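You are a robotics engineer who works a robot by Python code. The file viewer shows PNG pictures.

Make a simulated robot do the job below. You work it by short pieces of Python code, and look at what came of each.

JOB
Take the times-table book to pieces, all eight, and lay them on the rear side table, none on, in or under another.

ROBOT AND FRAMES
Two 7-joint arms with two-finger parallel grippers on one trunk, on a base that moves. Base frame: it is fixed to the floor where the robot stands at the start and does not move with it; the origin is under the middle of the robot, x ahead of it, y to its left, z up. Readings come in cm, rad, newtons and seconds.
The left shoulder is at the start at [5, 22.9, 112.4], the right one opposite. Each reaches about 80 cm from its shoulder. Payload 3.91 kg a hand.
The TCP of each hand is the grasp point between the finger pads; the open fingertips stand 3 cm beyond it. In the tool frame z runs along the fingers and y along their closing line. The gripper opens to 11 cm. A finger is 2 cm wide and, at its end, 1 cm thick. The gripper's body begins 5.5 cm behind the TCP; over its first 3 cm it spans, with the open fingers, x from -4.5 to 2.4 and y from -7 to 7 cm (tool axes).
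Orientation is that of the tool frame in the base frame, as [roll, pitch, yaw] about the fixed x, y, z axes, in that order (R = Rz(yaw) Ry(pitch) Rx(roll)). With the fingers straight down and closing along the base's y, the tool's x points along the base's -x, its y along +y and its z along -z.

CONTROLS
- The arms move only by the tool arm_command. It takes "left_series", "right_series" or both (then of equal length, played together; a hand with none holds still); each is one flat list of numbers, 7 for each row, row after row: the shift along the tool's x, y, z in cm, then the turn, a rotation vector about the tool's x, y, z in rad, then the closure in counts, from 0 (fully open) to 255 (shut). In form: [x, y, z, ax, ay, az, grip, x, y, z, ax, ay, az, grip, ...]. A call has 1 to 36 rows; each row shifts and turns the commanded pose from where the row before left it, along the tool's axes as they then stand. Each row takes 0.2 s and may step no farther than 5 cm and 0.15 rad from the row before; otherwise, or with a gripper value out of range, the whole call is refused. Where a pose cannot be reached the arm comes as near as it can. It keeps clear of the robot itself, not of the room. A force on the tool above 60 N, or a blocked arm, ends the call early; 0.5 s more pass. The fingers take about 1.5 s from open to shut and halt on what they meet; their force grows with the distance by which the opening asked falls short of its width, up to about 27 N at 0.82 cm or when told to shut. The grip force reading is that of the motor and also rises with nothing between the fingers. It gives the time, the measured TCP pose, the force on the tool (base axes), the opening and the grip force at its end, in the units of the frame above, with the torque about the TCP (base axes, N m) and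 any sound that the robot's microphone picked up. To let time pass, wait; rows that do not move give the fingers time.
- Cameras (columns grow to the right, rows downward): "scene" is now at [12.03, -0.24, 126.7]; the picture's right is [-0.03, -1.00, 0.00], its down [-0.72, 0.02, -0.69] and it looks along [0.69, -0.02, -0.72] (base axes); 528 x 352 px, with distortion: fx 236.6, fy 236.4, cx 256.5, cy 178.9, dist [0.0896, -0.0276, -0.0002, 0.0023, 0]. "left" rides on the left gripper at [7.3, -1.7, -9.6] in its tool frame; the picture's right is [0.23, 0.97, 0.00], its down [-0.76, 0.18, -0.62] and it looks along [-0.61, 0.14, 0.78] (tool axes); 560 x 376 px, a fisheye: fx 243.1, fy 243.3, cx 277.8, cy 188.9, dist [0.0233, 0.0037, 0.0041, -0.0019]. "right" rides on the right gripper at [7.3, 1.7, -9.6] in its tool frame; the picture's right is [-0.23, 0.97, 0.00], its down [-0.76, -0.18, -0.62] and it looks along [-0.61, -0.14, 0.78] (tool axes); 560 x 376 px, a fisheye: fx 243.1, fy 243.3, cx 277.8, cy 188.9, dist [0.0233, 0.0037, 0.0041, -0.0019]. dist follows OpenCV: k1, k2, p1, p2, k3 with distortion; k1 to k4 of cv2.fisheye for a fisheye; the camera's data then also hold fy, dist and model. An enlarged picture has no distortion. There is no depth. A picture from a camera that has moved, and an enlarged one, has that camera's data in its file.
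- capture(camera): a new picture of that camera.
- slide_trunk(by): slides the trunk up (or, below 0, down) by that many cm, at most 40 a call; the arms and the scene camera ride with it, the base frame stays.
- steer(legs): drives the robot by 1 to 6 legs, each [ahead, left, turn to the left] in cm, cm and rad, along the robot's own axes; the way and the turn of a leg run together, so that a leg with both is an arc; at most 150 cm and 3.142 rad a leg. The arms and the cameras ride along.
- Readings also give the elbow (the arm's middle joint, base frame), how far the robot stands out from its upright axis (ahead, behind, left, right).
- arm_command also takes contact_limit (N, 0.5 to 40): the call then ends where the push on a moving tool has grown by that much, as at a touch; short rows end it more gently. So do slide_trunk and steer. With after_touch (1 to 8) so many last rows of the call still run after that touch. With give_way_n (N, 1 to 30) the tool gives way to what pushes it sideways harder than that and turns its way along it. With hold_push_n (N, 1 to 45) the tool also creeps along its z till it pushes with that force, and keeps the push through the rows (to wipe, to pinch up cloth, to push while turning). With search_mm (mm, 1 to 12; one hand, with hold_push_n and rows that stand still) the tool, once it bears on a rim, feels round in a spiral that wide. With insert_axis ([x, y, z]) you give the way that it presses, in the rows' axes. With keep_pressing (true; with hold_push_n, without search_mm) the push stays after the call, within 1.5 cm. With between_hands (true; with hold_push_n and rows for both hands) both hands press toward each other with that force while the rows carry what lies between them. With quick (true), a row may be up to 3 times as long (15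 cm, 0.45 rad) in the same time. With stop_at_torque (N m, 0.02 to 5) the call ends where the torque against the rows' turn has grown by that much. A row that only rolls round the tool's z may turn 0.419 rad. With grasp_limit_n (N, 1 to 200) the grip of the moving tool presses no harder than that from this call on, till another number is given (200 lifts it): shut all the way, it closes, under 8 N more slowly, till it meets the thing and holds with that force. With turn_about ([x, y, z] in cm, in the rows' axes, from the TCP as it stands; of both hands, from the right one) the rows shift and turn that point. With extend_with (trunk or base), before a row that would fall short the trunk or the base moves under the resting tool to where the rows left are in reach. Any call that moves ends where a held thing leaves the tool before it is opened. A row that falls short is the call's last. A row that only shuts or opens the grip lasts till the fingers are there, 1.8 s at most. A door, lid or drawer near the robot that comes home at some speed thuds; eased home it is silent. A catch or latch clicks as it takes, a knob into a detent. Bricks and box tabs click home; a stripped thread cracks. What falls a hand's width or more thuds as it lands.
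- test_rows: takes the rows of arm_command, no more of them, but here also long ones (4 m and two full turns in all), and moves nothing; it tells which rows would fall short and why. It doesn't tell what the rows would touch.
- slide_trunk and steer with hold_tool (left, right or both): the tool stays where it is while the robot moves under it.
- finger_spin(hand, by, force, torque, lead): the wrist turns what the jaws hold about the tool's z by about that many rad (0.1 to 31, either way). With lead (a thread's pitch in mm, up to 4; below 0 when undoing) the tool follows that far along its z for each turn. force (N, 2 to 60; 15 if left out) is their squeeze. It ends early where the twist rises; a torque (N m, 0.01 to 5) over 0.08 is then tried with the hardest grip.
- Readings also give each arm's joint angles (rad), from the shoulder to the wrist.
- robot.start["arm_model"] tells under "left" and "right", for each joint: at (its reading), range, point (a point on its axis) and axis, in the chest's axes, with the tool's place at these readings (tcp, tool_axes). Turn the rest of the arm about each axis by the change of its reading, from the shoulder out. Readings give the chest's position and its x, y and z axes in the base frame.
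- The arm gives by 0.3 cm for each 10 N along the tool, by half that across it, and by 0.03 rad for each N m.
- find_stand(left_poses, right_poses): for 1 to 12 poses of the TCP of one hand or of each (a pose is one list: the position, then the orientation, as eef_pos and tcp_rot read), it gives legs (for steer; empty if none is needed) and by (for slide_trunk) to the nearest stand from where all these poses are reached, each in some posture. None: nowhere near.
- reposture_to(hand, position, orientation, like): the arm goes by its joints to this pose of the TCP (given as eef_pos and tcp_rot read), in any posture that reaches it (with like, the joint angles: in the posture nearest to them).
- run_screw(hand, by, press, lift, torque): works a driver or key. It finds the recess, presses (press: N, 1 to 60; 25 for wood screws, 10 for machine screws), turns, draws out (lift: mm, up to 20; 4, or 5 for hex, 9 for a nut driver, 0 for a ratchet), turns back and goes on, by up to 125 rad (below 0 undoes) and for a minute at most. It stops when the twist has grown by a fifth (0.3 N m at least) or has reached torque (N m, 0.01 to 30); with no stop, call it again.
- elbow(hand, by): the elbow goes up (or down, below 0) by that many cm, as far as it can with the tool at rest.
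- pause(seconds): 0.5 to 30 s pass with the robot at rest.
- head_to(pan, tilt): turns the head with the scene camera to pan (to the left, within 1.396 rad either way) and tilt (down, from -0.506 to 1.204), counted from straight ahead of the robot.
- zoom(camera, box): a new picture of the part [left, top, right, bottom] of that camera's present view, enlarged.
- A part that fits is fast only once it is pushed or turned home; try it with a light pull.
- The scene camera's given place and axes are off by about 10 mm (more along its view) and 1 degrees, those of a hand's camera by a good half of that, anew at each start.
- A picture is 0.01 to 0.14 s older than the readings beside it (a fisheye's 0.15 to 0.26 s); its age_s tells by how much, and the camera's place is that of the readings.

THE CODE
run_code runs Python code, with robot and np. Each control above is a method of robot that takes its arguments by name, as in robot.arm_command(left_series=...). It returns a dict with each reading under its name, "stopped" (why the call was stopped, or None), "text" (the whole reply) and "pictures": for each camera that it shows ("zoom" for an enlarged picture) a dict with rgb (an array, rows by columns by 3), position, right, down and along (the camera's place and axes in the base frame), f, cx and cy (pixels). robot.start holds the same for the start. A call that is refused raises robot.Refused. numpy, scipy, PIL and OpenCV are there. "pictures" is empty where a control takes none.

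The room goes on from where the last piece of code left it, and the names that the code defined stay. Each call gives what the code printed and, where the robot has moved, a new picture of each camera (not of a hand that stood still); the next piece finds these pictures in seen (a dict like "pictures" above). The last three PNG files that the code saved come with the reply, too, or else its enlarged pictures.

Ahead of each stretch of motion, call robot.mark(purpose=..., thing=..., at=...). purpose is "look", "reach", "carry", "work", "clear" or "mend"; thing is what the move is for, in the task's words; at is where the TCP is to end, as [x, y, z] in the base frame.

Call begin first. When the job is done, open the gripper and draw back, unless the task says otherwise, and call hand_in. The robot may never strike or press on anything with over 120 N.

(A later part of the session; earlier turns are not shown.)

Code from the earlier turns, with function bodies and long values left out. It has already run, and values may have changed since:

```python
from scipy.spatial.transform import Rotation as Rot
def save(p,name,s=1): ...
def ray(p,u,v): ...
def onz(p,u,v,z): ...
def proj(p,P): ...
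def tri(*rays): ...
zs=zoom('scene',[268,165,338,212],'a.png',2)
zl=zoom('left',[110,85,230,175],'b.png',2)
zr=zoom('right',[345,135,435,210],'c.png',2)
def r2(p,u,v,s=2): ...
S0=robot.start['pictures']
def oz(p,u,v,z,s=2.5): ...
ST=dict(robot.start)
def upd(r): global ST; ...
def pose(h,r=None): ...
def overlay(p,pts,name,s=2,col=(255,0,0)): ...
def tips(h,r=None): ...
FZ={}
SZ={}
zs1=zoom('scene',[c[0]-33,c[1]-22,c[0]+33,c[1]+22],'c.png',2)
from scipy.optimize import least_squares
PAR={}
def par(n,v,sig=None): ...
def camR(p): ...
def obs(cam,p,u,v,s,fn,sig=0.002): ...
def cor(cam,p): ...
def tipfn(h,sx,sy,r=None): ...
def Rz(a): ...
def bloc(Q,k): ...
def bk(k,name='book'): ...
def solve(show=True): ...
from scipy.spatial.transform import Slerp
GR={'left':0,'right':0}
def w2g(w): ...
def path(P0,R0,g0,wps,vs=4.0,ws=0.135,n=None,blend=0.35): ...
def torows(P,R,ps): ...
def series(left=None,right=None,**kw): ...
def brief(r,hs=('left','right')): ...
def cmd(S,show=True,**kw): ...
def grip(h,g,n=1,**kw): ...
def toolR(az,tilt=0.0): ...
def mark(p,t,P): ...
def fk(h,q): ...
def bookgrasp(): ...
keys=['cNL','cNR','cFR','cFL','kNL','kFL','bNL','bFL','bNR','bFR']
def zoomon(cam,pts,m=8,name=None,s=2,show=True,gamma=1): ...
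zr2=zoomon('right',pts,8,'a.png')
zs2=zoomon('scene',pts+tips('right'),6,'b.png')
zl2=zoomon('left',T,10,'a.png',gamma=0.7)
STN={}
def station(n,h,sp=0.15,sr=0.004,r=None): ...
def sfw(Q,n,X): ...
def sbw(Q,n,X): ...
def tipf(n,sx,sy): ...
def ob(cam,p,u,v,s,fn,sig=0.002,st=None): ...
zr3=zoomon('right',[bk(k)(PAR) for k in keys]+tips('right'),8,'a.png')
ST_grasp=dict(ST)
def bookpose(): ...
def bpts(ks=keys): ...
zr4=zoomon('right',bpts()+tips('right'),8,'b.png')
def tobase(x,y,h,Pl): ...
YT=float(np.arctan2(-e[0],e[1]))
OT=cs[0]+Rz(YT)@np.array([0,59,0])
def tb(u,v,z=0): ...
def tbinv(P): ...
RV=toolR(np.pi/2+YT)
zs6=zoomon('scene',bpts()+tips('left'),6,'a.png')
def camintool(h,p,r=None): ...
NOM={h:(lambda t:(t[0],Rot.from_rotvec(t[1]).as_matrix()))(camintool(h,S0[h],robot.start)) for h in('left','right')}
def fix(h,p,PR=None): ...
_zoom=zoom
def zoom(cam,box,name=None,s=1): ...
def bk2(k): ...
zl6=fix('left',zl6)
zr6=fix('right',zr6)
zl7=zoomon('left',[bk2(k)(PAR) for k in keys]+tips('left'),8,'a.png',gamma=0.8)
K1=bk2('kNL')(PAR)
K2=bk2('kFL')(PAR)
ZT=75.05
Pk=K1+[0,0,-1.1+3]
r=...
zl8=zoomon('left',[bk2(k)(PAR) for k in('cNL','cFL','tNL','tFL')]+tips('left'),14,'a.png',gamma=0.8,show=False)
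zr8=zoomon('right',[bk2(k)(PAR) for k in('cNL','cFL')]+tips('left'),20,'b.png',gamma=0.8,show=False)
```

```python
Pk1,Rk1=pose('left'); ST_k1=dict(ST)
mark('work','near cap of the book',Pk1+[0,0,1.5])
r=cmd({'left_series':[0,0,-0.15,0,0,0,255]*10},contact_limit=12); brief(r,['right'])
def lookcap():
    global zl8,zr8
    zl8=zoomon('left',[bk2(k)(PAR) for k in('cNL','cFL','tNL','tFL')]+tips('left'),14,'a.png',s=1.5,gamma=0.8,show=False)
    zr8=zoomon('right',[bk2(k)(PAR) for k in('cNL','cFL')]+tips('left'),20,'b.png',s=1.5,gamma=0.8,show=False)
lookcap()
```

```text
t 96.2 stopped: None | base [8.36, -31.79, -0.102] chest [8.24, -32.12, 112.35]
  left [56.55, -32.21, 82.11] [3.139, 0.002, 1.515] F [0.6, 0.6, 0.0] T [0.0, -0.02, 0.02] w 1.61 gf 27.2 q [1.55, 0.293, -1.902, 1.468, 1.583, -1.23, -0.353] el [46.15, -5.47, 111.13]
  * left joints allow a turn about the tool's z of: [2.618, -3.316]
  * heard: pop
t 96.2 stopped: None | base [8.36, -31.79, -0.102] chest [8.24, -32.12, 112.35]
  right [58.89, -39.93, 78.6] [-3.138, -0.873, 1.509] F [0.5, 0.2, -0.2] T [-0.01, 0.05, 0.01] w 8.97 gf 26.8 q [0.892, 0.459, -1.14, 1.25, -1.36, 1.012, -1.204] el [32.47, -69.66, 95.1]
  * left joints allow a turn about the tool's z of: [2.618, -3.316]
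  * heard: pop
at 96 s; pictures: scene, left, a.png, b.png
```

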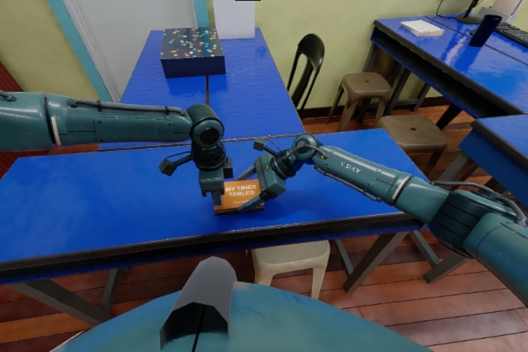

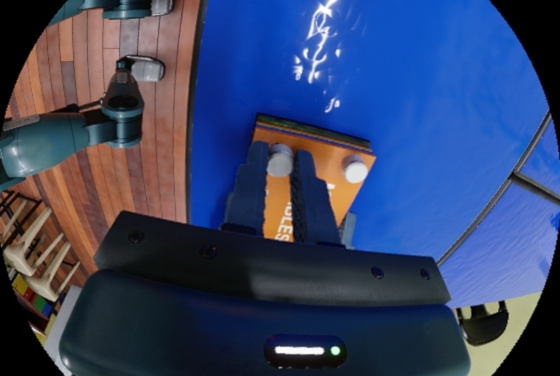

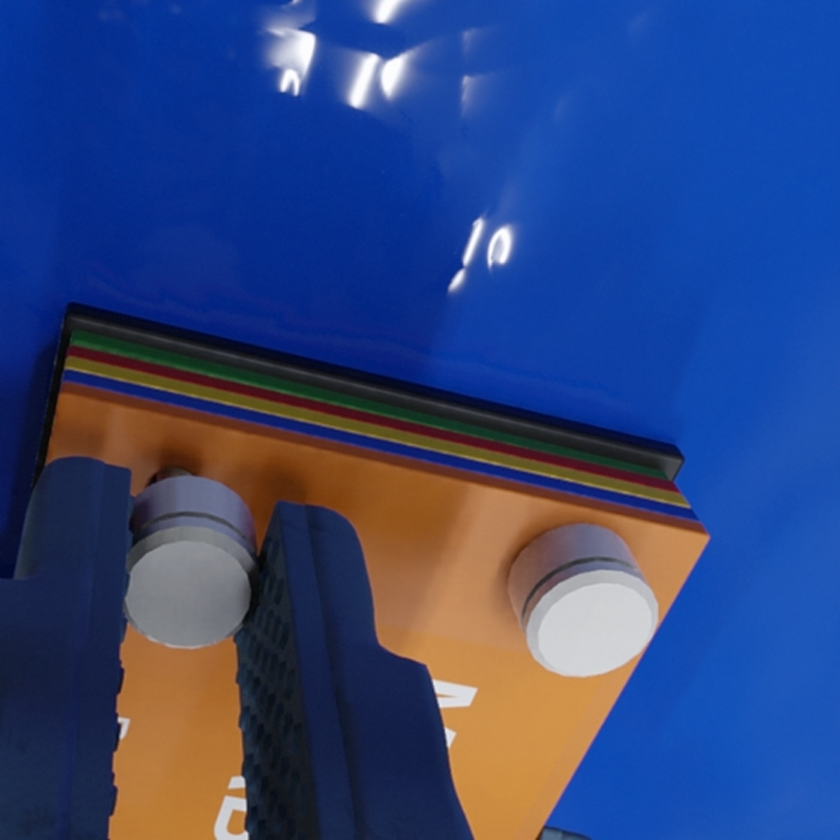

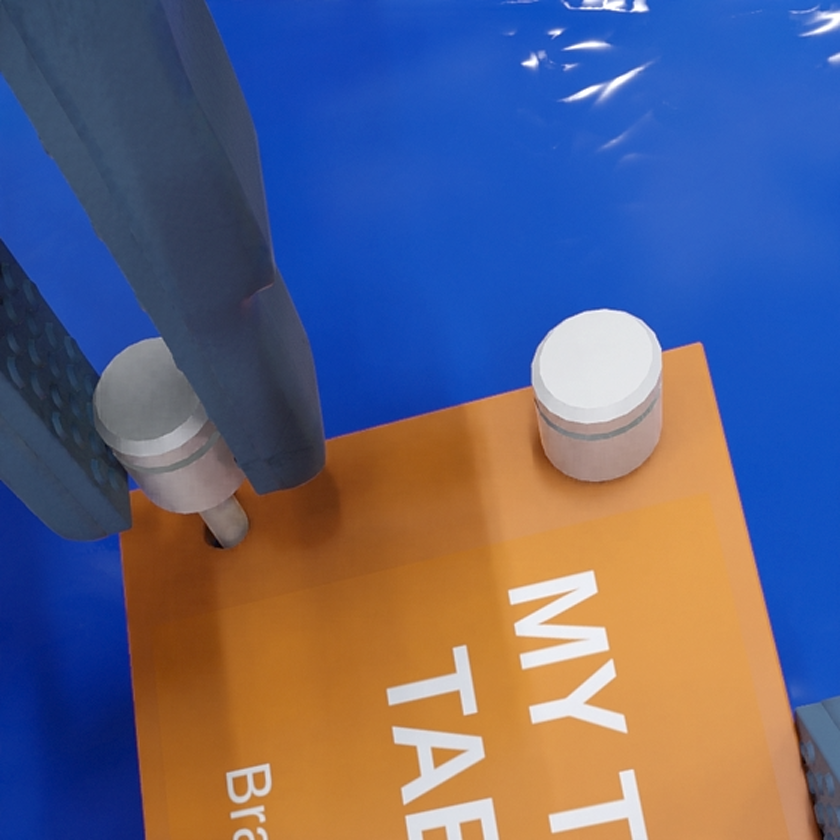

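```python
mark('carry','near cap of the book',Pk1+[0,0,3.6])
r=cmd({'left_series':[0,0,-0.7,0,0,0,255]*3})
lookcap()
```

```text
t 97.2 stopped: None | base [8.36, -31.79, -0.102] chest [8.24, -32.07, 112.37]
  left [56.64, -32.21, 84.24] [3.139, 0.002, 1.515] F [0.1, -1.0, -0.4] T [0.02, 0.02, -0.03] w 1.61 gf 27.3 q [1.6, 0.298, -1.902, 1.485, 1.627, -1.25, -0.353] el [46.48, -5.62, 112.55]
  * left joints allow a turn about the tool's z of: [2.618, -3.316]
at 97 s; pictures: scene, left, a.png, b.png
```

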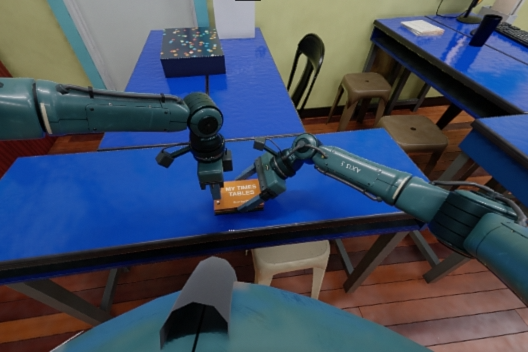

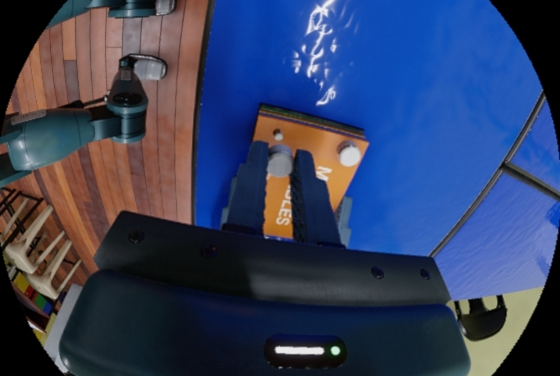

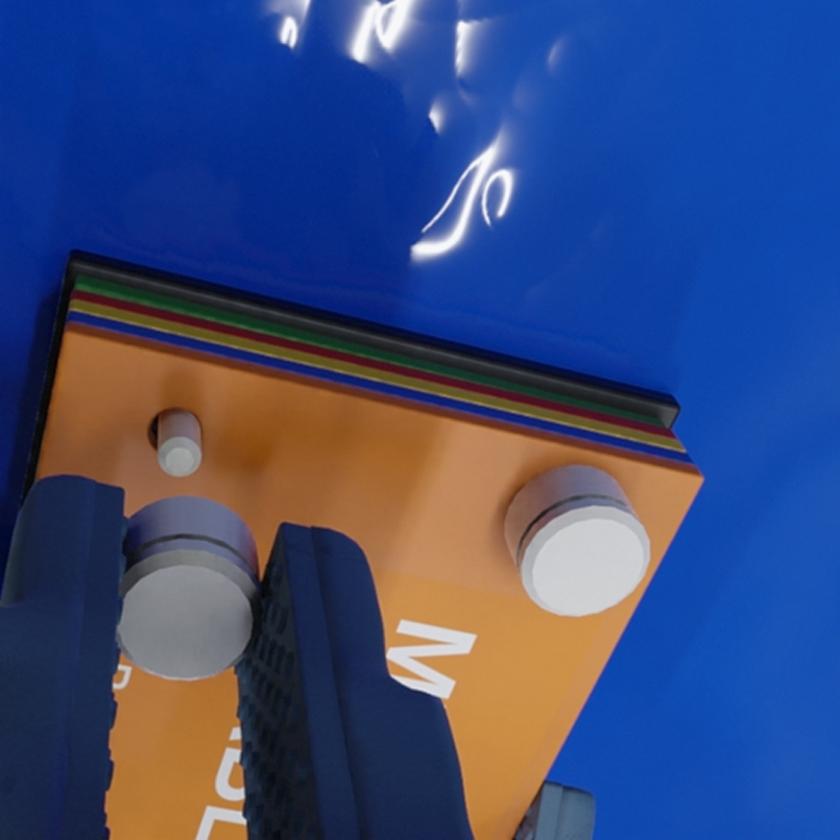

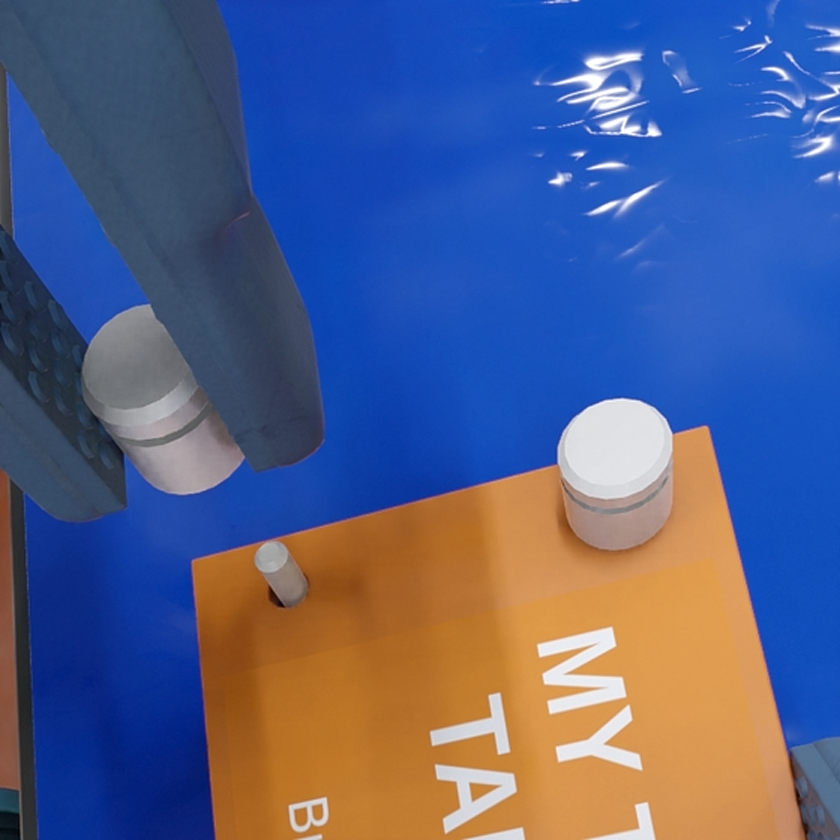

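```python
Pd=tb(19.5,14,3.17)
mark('carry','near cap of the book',Pd)
r=cmd(series(left=[(tb(18.5,12.5,7.0),RV,255,3.5),(Pd+[0,0,0.7],RV,255,2)]))
r=cmd(series(left=[(Pd+[0,0,-0.3],RV,255,0.2)]),contact_limit=2.5)
zl9=zoomon('left',tips('left'),25,'a.png',s=1.5,gamma=0.8,show=False)
zr9=zoomon('right',tips('left'),15,'b.png',s=1.5,gamma=0.8,show=False) if proj(cor('right',seen.get('right',zr8) if False else robot.capture(camera='right')['pictures']['right']),Pd-[0,0,3])[1]>15 else None
zs9=zoomon('scene',tips('left'),12,'c.png',s=1.5,gamma=0.8,show=False)
```

```text
t 99.2 stopped: None | base [8.36, -31.79, -0.102] chest [8.2, -32.08, 112.73]
  left [69.86, -18.8, 78.88] [3.14, -0.004, 1.514] F [-0.1, -0.8, -0.2] T [0.0, 0.01, 0.01] w 1.61 gf 26.7 q [1.419, 0.346, -1.845, 0.866, 1.67, -1.232, -1.004] el [45.63, -4.01, 107.69]
  * left joints allow a turn about the tool's z of: [1.92, -4.014]
t 100.5 stopped: None | base [8.36, -31.79, -0.102] chest [8.18, -32.08, 112.74]
  left [69.84, -19.02, 78.12] [-3.14, 0.004, 1.521] F [-0.8, 0.1, 1.7] T [-0.04, 0.02, -0.01] w 1.61 gf 27.0 q [1.4, 0.337, -1.838, 0.843, 1.672, -1.222, -1.012] el [45.72, -4.6, 107.23]
  * left joints allow a turn about the tool's z of: [1.92, -4.014]
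at 101 s; pictures: scene, left, a.png, c.png
```

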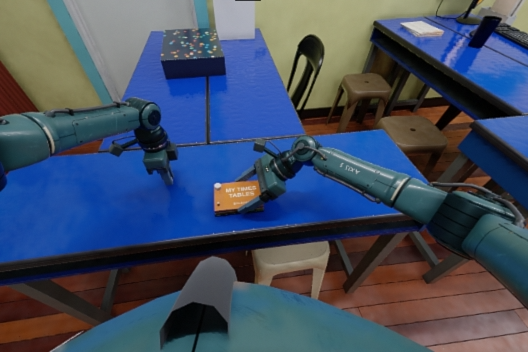

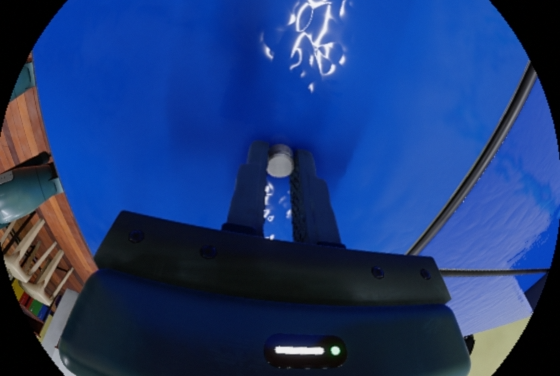

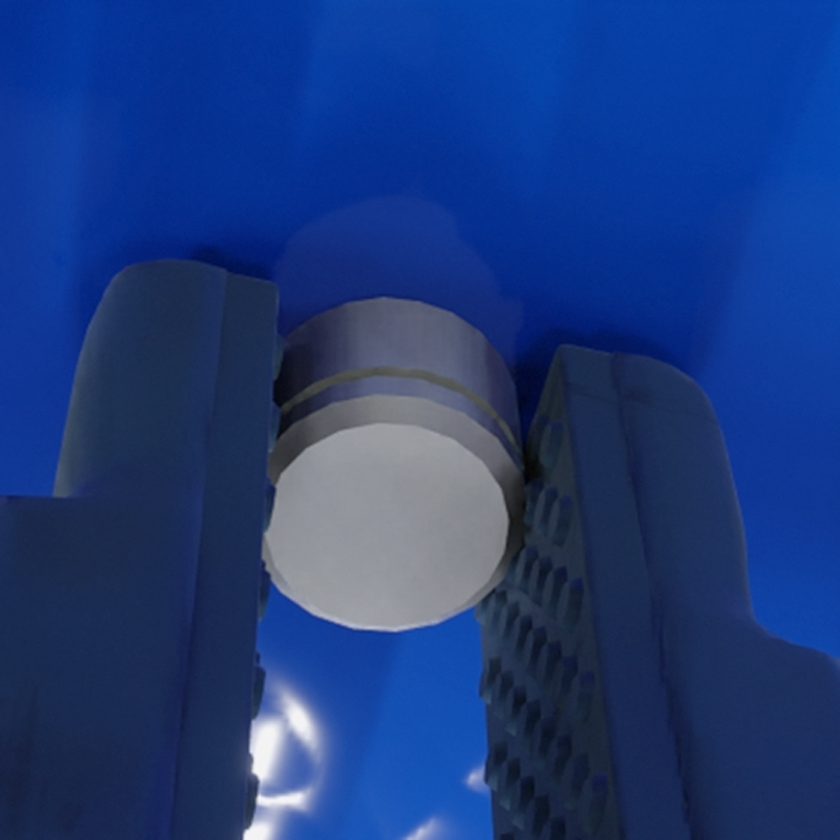

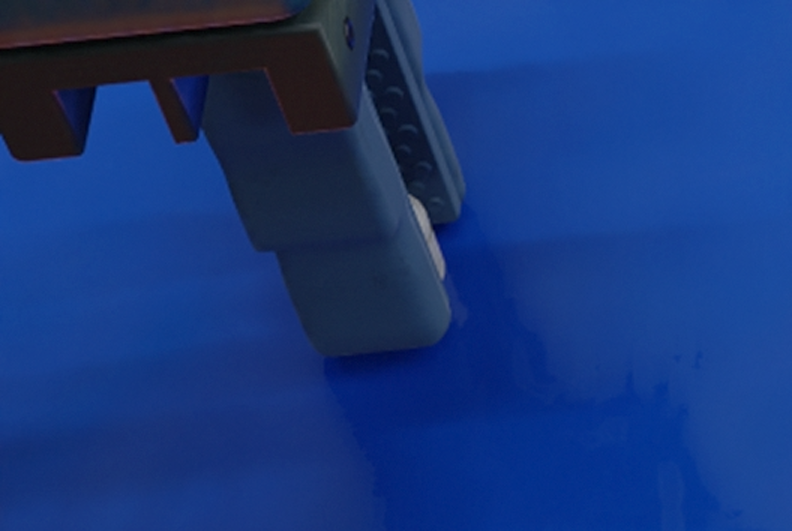

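```python
P,_=pose('left'); CAP1=P-[0,0,3]
mark('clear','near cap of the book',P+[0,0,3])
r=grip('left',w2g(3.2))
Pk=K2+[-0.08,-0.08,-1.1+3]
mark('reach','far cap of the book',Pk)
r=cmd(series(left=[(P+[0,0,3],RV,GR['left'],2.5),(P+[-1.5,-3,6.5],RV,GR['left'],3.5),(Pk+[0.3,1,4],RV,GR['left'],3.5),(Pk+[0,0,2.2],RV,GR['left'],2)]))
def capc(z,s,u,v,h): return oz(cor('left',z),u,v,h,s)
zl9=zoomon('left',[K2,bk2('cFL')(PAR)],25,'a.png',s=1.5,gamma=0.8)
print((proj(cor('left',zl9),K2)+.5)*1.5-.5)
```

```text
t 101.1 stopped: None | base [8.36, -31.79, -0.102] chest [8.19, -32.09, 112.73]
  left [69.76, -18.89, 78.04] [-3.139, 0.002, 1.521] F [0.2, -0.7, 0.8] T [0.04, -0.01, -0.06] w 3.2 gf 0.4 q [1.396, 0.335, -1.838, 0.84, 1.67, -1.218, -1.014] el [45.5, -4.44, 107.22]
  * left_mean force: [-0.19, -0.43, 1.44]
  * right_mean force: [0.41, 0.39, -0.82]
  * left joints allow a turn about the tool's z of: [1.92, -4.014]
t 103.2 stopped: None | base [8.36, -31.79, -0.102] chest [8.32, -31.93, 112.99]
  left [62.2, -32.5, 82.82] [-3.139, 0.002, 1.521] F [-0.1, 0.1, -0.2] T [0.02, -0.04, 0.01] w 3.2 gf 0.2 q [1.503, 0.206, -1.848, 1.162, 1.63, -1.274, -0.565] el [46.39, -8.17, 110.36]
  * left joints allow a turn about the tool's z of: [2.443, -3.491]
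[268.883 533.266]
at 103 s; pictures: scene, left, a.png
```

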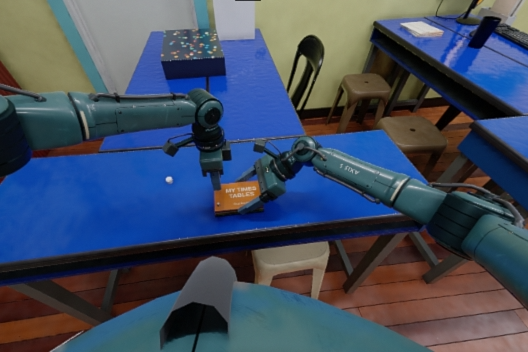

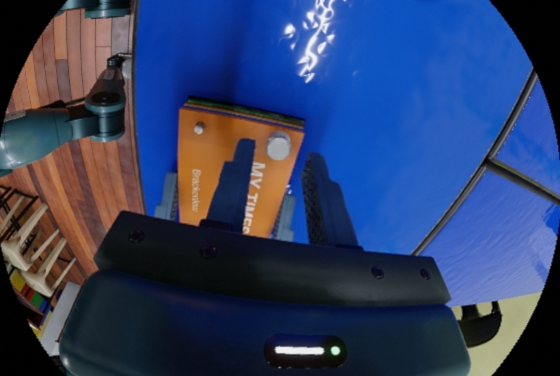

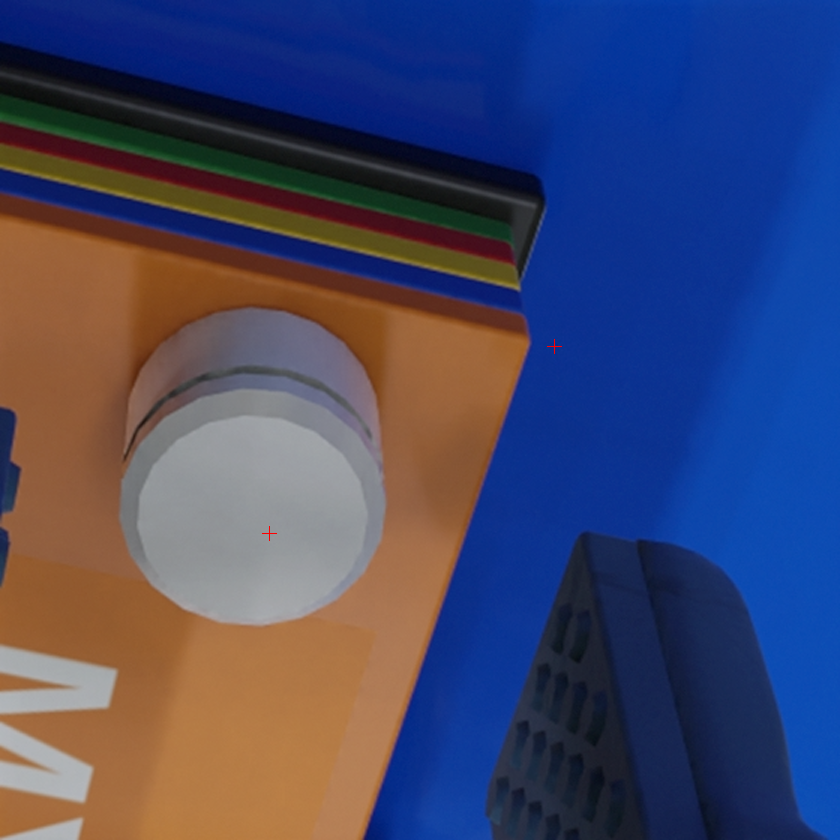

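```python
K2n=capc(zl9,1.5,253,519,78.83); print(K2n)
Pk=K2n+[0,0,-1.05+3]
mark('reach','far cap of the book',Pk)
r=cmd(series(left=[(Pk,RV,w2g(3.2),1.0)]),contact_limit=6)
assert r['stopped'] is None
r=grip('left',255); Pk2,_=pose('left')
assert 1.4<r['left_grip_width']<1.8
mark('work','far cap of the book',Pk2+[0,0,3])
r=cmd({'left_series':[0,0,-0.15,0,0,0,255]*8+[0,0,-0.45,0,0,0,255]*4},contact_limit=16); brief(r,['right'])
lookcap()
```

```text
[ 62.11  -32.435  78.83 ]
t 104.6 stopped: None | base [8.36, -31.79, -0.102] chest [8.32, -31.93, 112.99]
  left [62.07, -32.62, 80.93] [-3.139, -0.005, 1.511] F [0.4, 0.8, 0.7] T [0.0, 0.02, 0.01] w 3.2 gf 0.1 q [1.466, 0.19, -1.859, 1.134, 1.606, -1.253, -0.578] el [46.62, -8.86, 109.18]
  * left joints allow a turn about the tool's z of: [2.269, -3.491]
t 105.2 stopped: None | base [8.36, -31.79, -0.102] chest [8.32, -31.93, 112.99]
  left [62.07, -32.63, 80.92] [-3.139, -0.005, 1.511] F [0.0, 0.3, 0.2] T [0.0, 0.02, 0.03] w 1.62 gf 26.4 q [1.466, 0.19, -1.859, 1.133, 1.606, -1.253, -0.578] el [46.62, -8.86, 109.18]
  * left_mean force: [-0.22, -0.38, 0.51]
  * right_mean force: [-0.08, -0.19, -0.54]
  * left joints allow a turn about the tool's z of: [2.269, -3.491]
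t 107.9 stopped: None | base [8.36, -31.79, -0.102] chest [8.31, -31.93, 112.99]
  left [62.28, -32.52, 83.92] [3.141, -0.001, 1.512] F [0.6, 0.6, 0.3] T [0.01, -0.01, 0.01] w 1.62 gf 27.1 q [1.513, 0.213, -1.827, 1.176, 1.621, -1.302, -0.565] el [46.47, -8.54, 110.85]
  * left joints allow a turn about the tool's z of: [2.443, -3.491]
  * heard: pop
t 107.9 stopped: None | base [8.36, -31.79, -0.102] chest [8.31, -31.93, 112.99]
  right [58.9, -39.93, 78.61] [-3.138, -0.875, 1.511] F [-1.0, -0.6, -0.5] T [-0.04, 0.03, 0.02] w 8.97 gf 27.3 q [0.885, 0.45, -1.14, 1.232, -1.36, 1.009, -1.22] el [32.32, -69.24, 95.42]
  * left joints allow a turn about the tool's z of: [2.443, -3.491]
  * heard: pop
at 108 s; pictures: scene, left, a.png, b.png
```

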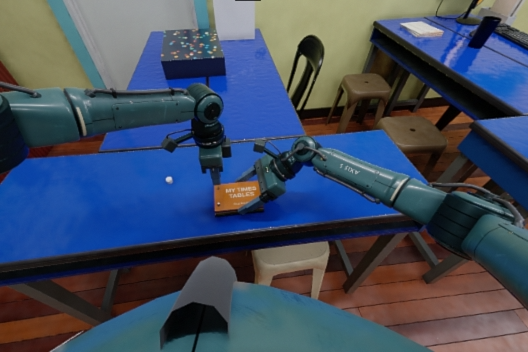

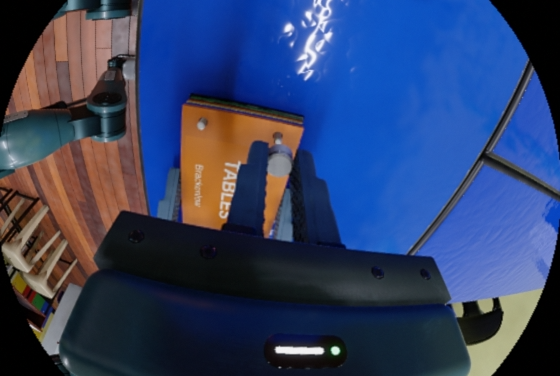

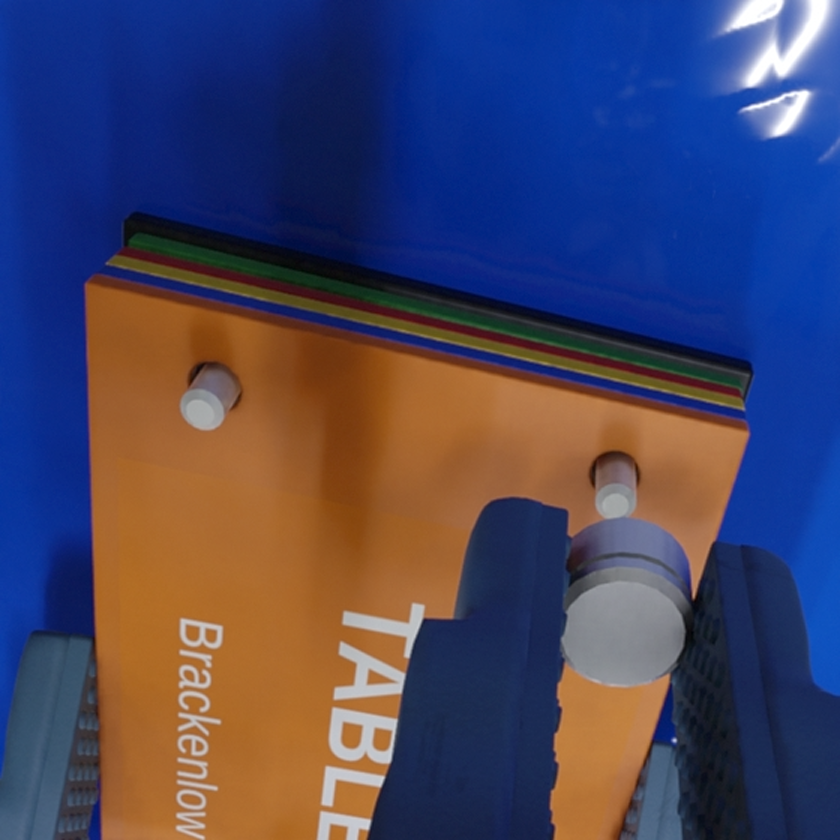

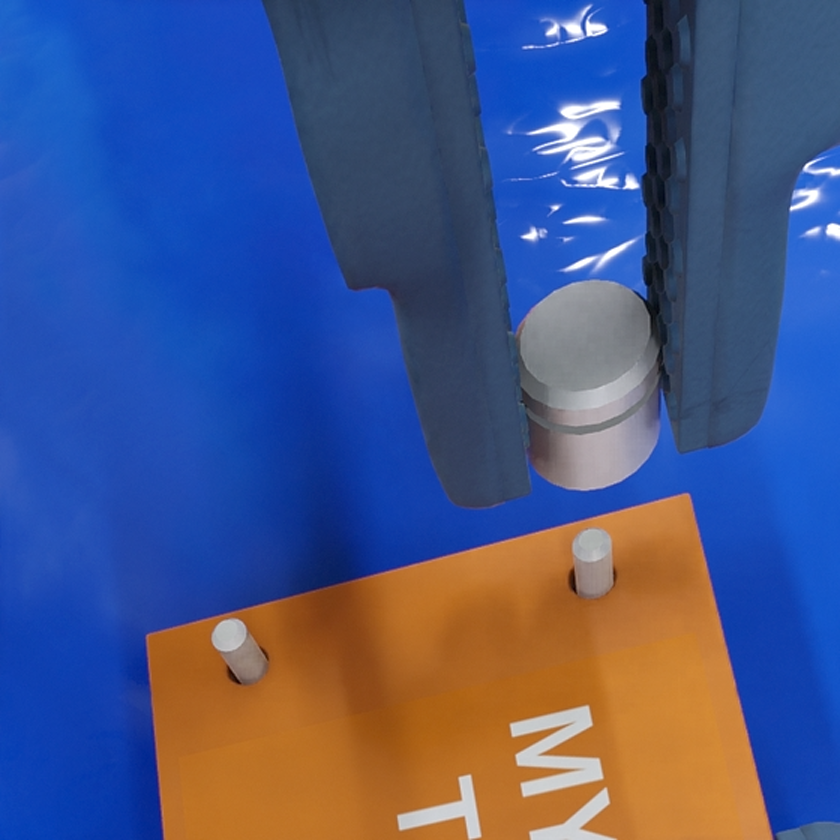

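```python
q=cor('right',zr8); a=oz(q,146,634,77.43,1.5); b=oz(q,689,493,77.43,1.5); print(a,b,np.linalg.norm(a-b))
YB=float(np.arctan2(b[1]-a[1],b[0]-a[0])); CB=(a+b)/2+Rz(YB)@np.array([0,-6.23,0]); print(YB,CB)
RB=toolR(np.pi/2+YB)
P,R=pose('right'); tip0=P+3*R[:,2]; tip1=np.array([CB[0],CB[1],77.43-0.22])
ps=[(P,R,0),(P,R,0)]
n=9
w=np.ones(n); w[0]=w[-1]=.5
for s in np.cumsum(w)/w.sum():
    Rs=Slerp([0,1],Rot.from_matrix([R,RB]))(s).as_matrix(); t=tip0+(tip1-tip0)*s
    ps.append((t-3*Rs[:,2],Rs,w2g(11-0.6*s)))
Pd2=tb(19.5,20); Pd2[2]=Pk2[2]-2.52
PL,RL=pose('left')
pl=path(PL,RL,255,[(tb(18.7,17.5,7.6),RV,255,3.5),(Pd2+[0,0,0.7],RV,255,2)],n=len(ps))
S={'right_series':torows(P,R,ps),'left_series':torows(PL,RL,pl)}
t=robot.test_rows(**S)['text']; print(t); assert 'every row' in t
mark('carry','far cap of the book',Pd2)
r=cmd(S)
r=cmd(series(left=[(Pd2+[0,0,-0.2],RV,255,0.2)]),contact_limit=2.5)
zl9=zoomon('left',tips('left'),25,'a.png',s=1,gamma=0.8,show=False)
def plate(C,Y,z): return [np.r_[(C+Rz(Y)@np.array([sx*4.485,sy*6.23,0]))[:2],z] for sx,sy in((-1,1),(1,1),(1,-1),(-1,-1))]
zr9=zoomon('right',plate(CB,YB,77.43)[:2]+tips('right'),14,'b.png',s=2,gamma=0.8)
zs9=zoomon('scene',plate(CB,YB,77.43)+tips('right'),6,'c.png',s=2,gamma=0.8)
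```

```text
[ 54.863 -30.961  77.43 ] [ 63.9   -31.501  77.43 ] 9.052754629758113
-0.05967826997400646 [ 59.01 -37.45  77.43]
every row is in reach
t 111.3 stopped: None | base [8.36, -31.79, -0.102] chest [8.33, -32.23, 112.33]
  right [59.1, -37.4, 80.15] [3.136, 0.0, 1.505] F [-0.7, 0.2, 0.5] T [0.02, 0.05, 0.0] w 10.37 gf 0.0 q [1.279, 0.14, -1.553, 1.182, -1.834, 1.436, -0.55] el [40.25, -60.7, 103.34]
  left [70.08, -13.14, 79.04] [3.136, 0.002, 1.52] F [1.0, 0.0, 0.4] T [0.01, -0.01, -0.01] w 1.62 gf 27.2 q [1.412, 0.485, -1.791, 0.929, 1.634, -1.244, -1.075] el [44.62, 0.2, 107.59]
  * left joints allow a turn about the tool's z of: [1.92, -4.014]
  * right joints allow a turn about the tool's z of: [3.665, -2.443]
t 112.7 stopped: None | base [8.36, -31.79, -0.102] chest [8.33, -32.23, 112.33]
  left [70.13, -12.65, 78.25] [-3.138, 0.0, 1.513] F [-0.7, 0.2, 0.2] T [-0.03, -0.02, -0.03] w 1.62 gf 27.2 q [1.393, 0.469, -1.785, 0.883, 1.637, -1.244, -1.11] el [44.7, -0.3, 106.91]
  * left joints allow a turn about the tool's z of: [1.745, -4.189]
at 113 s; pictures: scene, right, left, a.png, b.png, c.png
```

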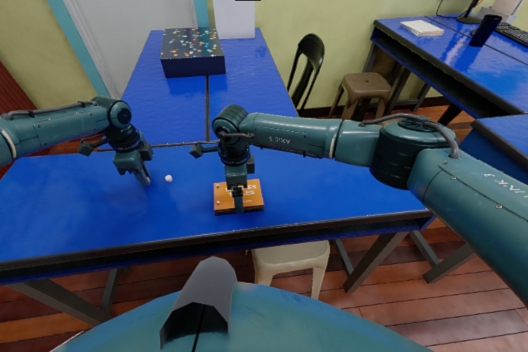

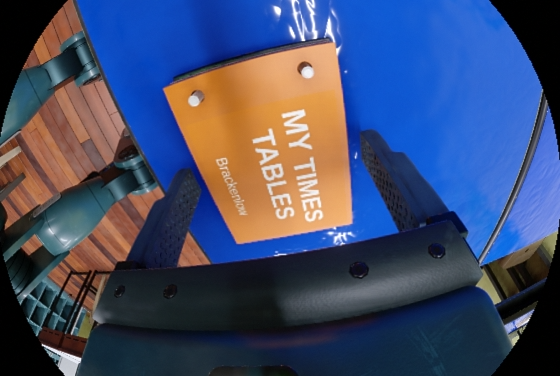

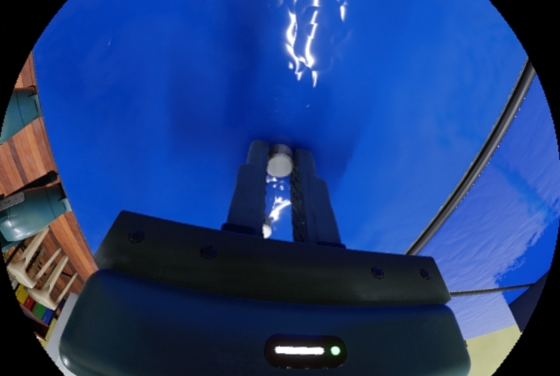

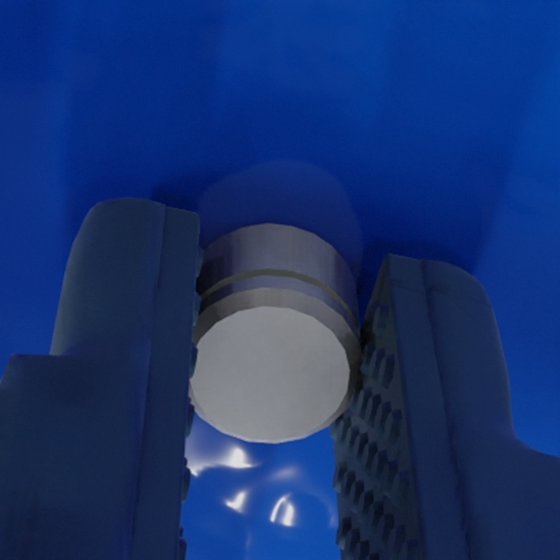

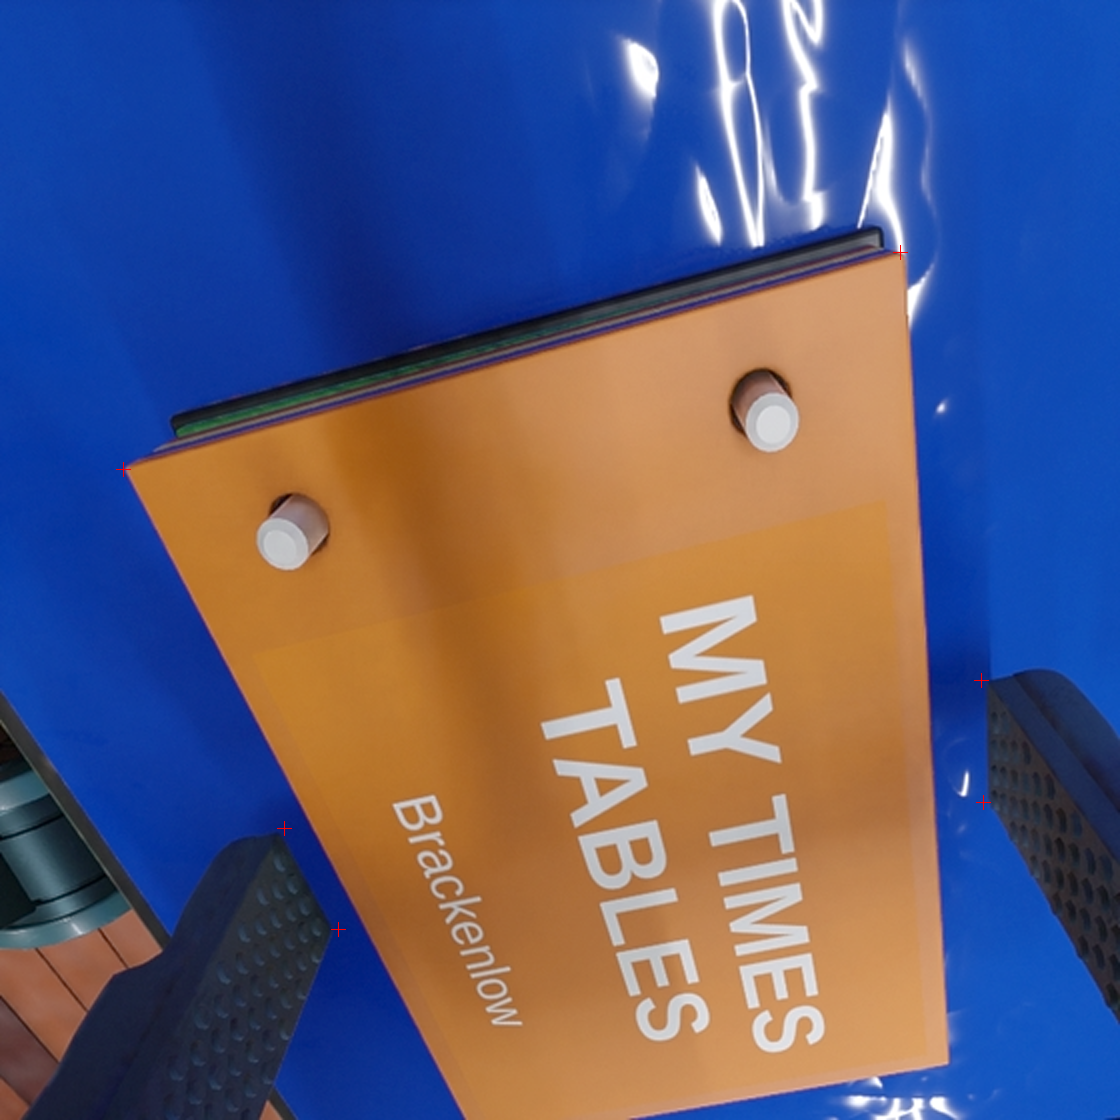

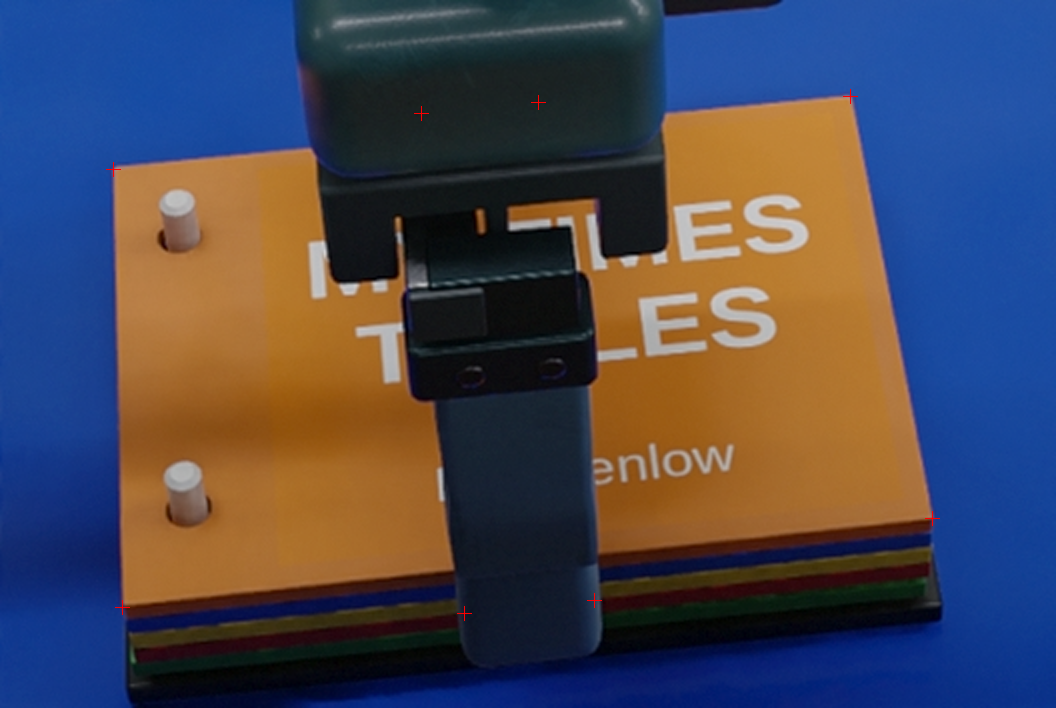

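```python
def fitplate(h,z,s,px,W=9.0,L=12.5,level=True):
    q=cor(h,z); P,R=pose(h)
    loc={'NL':(-W/2,L/2,0),'FL':(W/2,L/2,0),'FR':(W/2,-L/2,0),'NR':(-W/2,-L/2,0)}
    def f(x):
        M=Rz(x[3])@Rot.from_rotvec([x[4],x[5],0]).as_matrix()
        return np.r_[np.concatenate([(proj(q,x[:3]+M@np.array(loc[k]))+.5)*s-.5-np.array(v) for k,v in px.items()]),x[4:]*(400 if level else 1)]
    so=least_squares(f,[*CB,YB,0,0]); x=so.x
    print('plate',x,'res',np.abs(so.fun).max().round(1),'tips below top',round(x[2]-(P[2]-3),3),'offset uv',(Rz(YB).T@(x[:3]-P))[:2])
    return x
zr10=zoomon('right',plate(CB,YB,77.43),6,'a.png',s=2,gamma=0.8,show=False)
print([np.round((proj(cor('right',zr10),X)+.5)*2-.5) for X in plate(CB,YB,77.43)])
fitplate('right',zr9,2,{'NL':(126,469),'FL':(906,252),'FR':(948,1063)})
fitplate('right',zr9,2,{'NL':(126,469),'FL':(906,252),'FR':(948,1063)},8.97,12.458)
brief(ST)
```

```text
[array([ 93., 316.]), array([956.,  75.]), array([1008.,  974.]), array([ 488., 1063.])]
plate [ 59.037 -37.486  77.422  -0.062  -0.     -0.   ] res 1.2 tips below top 0.272 offset uv [-0.057 -0.1  ]
plate [ 59.045 -37.461  77.463  -0.062  -0.     -0.   ] res 1.2 tips below top 0.313 offset uv [-0.051 -0.074]
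t 112.7 stopped: None | base [8.36, -31.79, -0.102] chest [8.33, -32.23, 112.33]
  left [70.13, -12.65, 78.25] [-3.138, 0.0, 1.513] F [-0.7, 0.2, 0.2] T [-0.03, -0.02, -0.03] w 1.62 gf 27.2 q [1.393, 0.469, -1.785, 0.883, 1.637, -1.244, -1.11] el [44.7, -0.3, 106.91]
  right [59.1, -37.39, 80.15] [3.136, -0.001, 1.505] F [-0.9, -0.1, -0.8] T [0.03, 0.01, 0.03] w 10.37 gf 0.1 q [1.279, 0.14, -1.553, 1.182, -1.834, 1.436, -0.55] el [40.25, -60.7, 103.34]
  * left joints allow a turn about the tool's z of: [1.745, -4.189]
at 113 s; pictures: a.png
```

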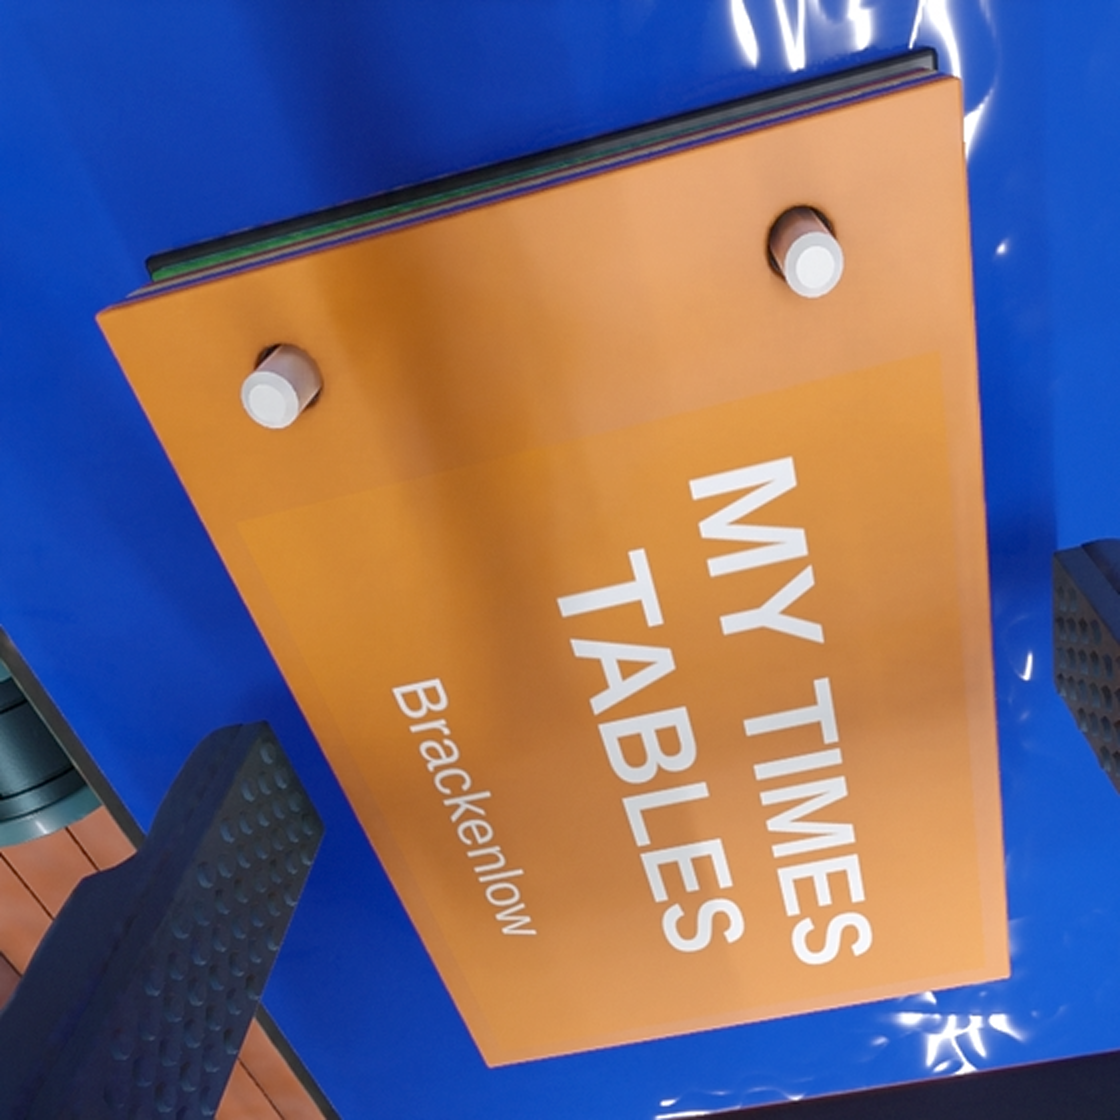

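```python
x=fitplate('right',zr10,2,{'NL':(95,317),'FL':(962,79),'FR':(1010,975),'NR':(488,1066)})
CAP2=pose('left')[0]-[0,0,3]
mark('reach','orange front cover',pose('right')[0])
r=cmd({'right_series':[0,0,0,0,0,0,255],'left_series':[0,0,0,0,0,0,int(w2g(3.4))]},grasp_limit_n=15)
zs9=zoomon('scene',[plate(CB,YB,77.43)[0]*.75+plate(CB,YB,77.43)[3]*.25,plate(CB,YB,75.4)[0]*.25+plate(CB,YB,75.4)[3]*.75],6,'a.png',s=1.5,gamma=0.6,show=False)
if 8.7<r['right_grip_width']<9.2:
    Pp,_=pose('right')
    mark('carry','orange front cover',Pp+[0,0,2.4])
    r=cmd({'right_series':sum([[0,0,-d,0,0,0,255] for d in(.2,.4,.4,.4,.5,.5)],[]),'left_series':sum([[0,0,-d,0,0,0,GR['left']] for d in(.3,.5,.5,.5,.5,.5)],[])},contact_limit=6)
zs10=zoomon('scene',plate(CB,YB,80)+plate(CB,YB,75),6,'b.png',s=2,gamma=0.7,show=False)
```

```text
plate [ 59.027 -37.5    77.426  -0.063   0.001   0.002] res 1.0 tips below top 0.276 offset uv [-0.066 -0.114]
t 113.9 stopped: None | base [8.36, -31.79, -0.102] chest [8.33, -32.23, 112.33]
  right [59.23, -37.37, 80.1] [-3.138, -0.002, 1.504] F [0.2, 1.0, 0.3] T [0.03, 0.0, 0.02] w 8.95 gf 13.0 q [1.279, 0.133, -1.552, 1.166, -1.827, 1.442, -0.557] el [40.21, -60.08, 103.34]
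  left [70.12, -12.64, 78.25] [-3.138, 0.0, 1.513] F [0.7, -0.1, 0.1] T [0.04, 0.01, 0.01] w 3.4 gf 0.1 q [1.393, 0.469, -1.785, 0.883, 1.637, -1.243, -1.11] el [44.61, -0.43, 107.12]
  * left_mean force: [0.26, -0.09, -0.11]
  * right_mean force: [-0.05, -0.09, 0.31]
  * left joints allow a turn about the tool's z of: [1.745, -4.189]
  * right joints allow a turn about the tool's z of: [3.665, -2.443]
t 115.6 stopped: None | base [8.36, -31.79, -0.102] chest [8.33, -32.23, 112.37]
  right [59.07, -37.42, 82.65] [-3.138, 0.0, 1.504] F [0.2, -0.6, -0.4] T [0.01, -0.01, -0.01] w 8.95 gf 13.1 q [1.316, 0.147, -1.532, 1.204, -1.803, 1.484, -0.541] el [40.71, -60.87, 104.92]
  left [70.17, -12.67, 81.03] [-3.14, 0.0, 1.513] F [0.2, 0.5, -0.1] T [0.02, 0.01, 0.01] w 3.4 gf 0.0 q [1.454, 0.492, -1.81, 0.935, 1.665, -1.276, -1.091] el [44.57, 0.28, 108.83]
  * left joints allow a turn about the tool's z of: [1.92, -4.014]
  * right joints allow a turn about the tool's z of: [3.665, -2.443]
at 116 s; pictures: scene, right, left, a.png, b.png
```

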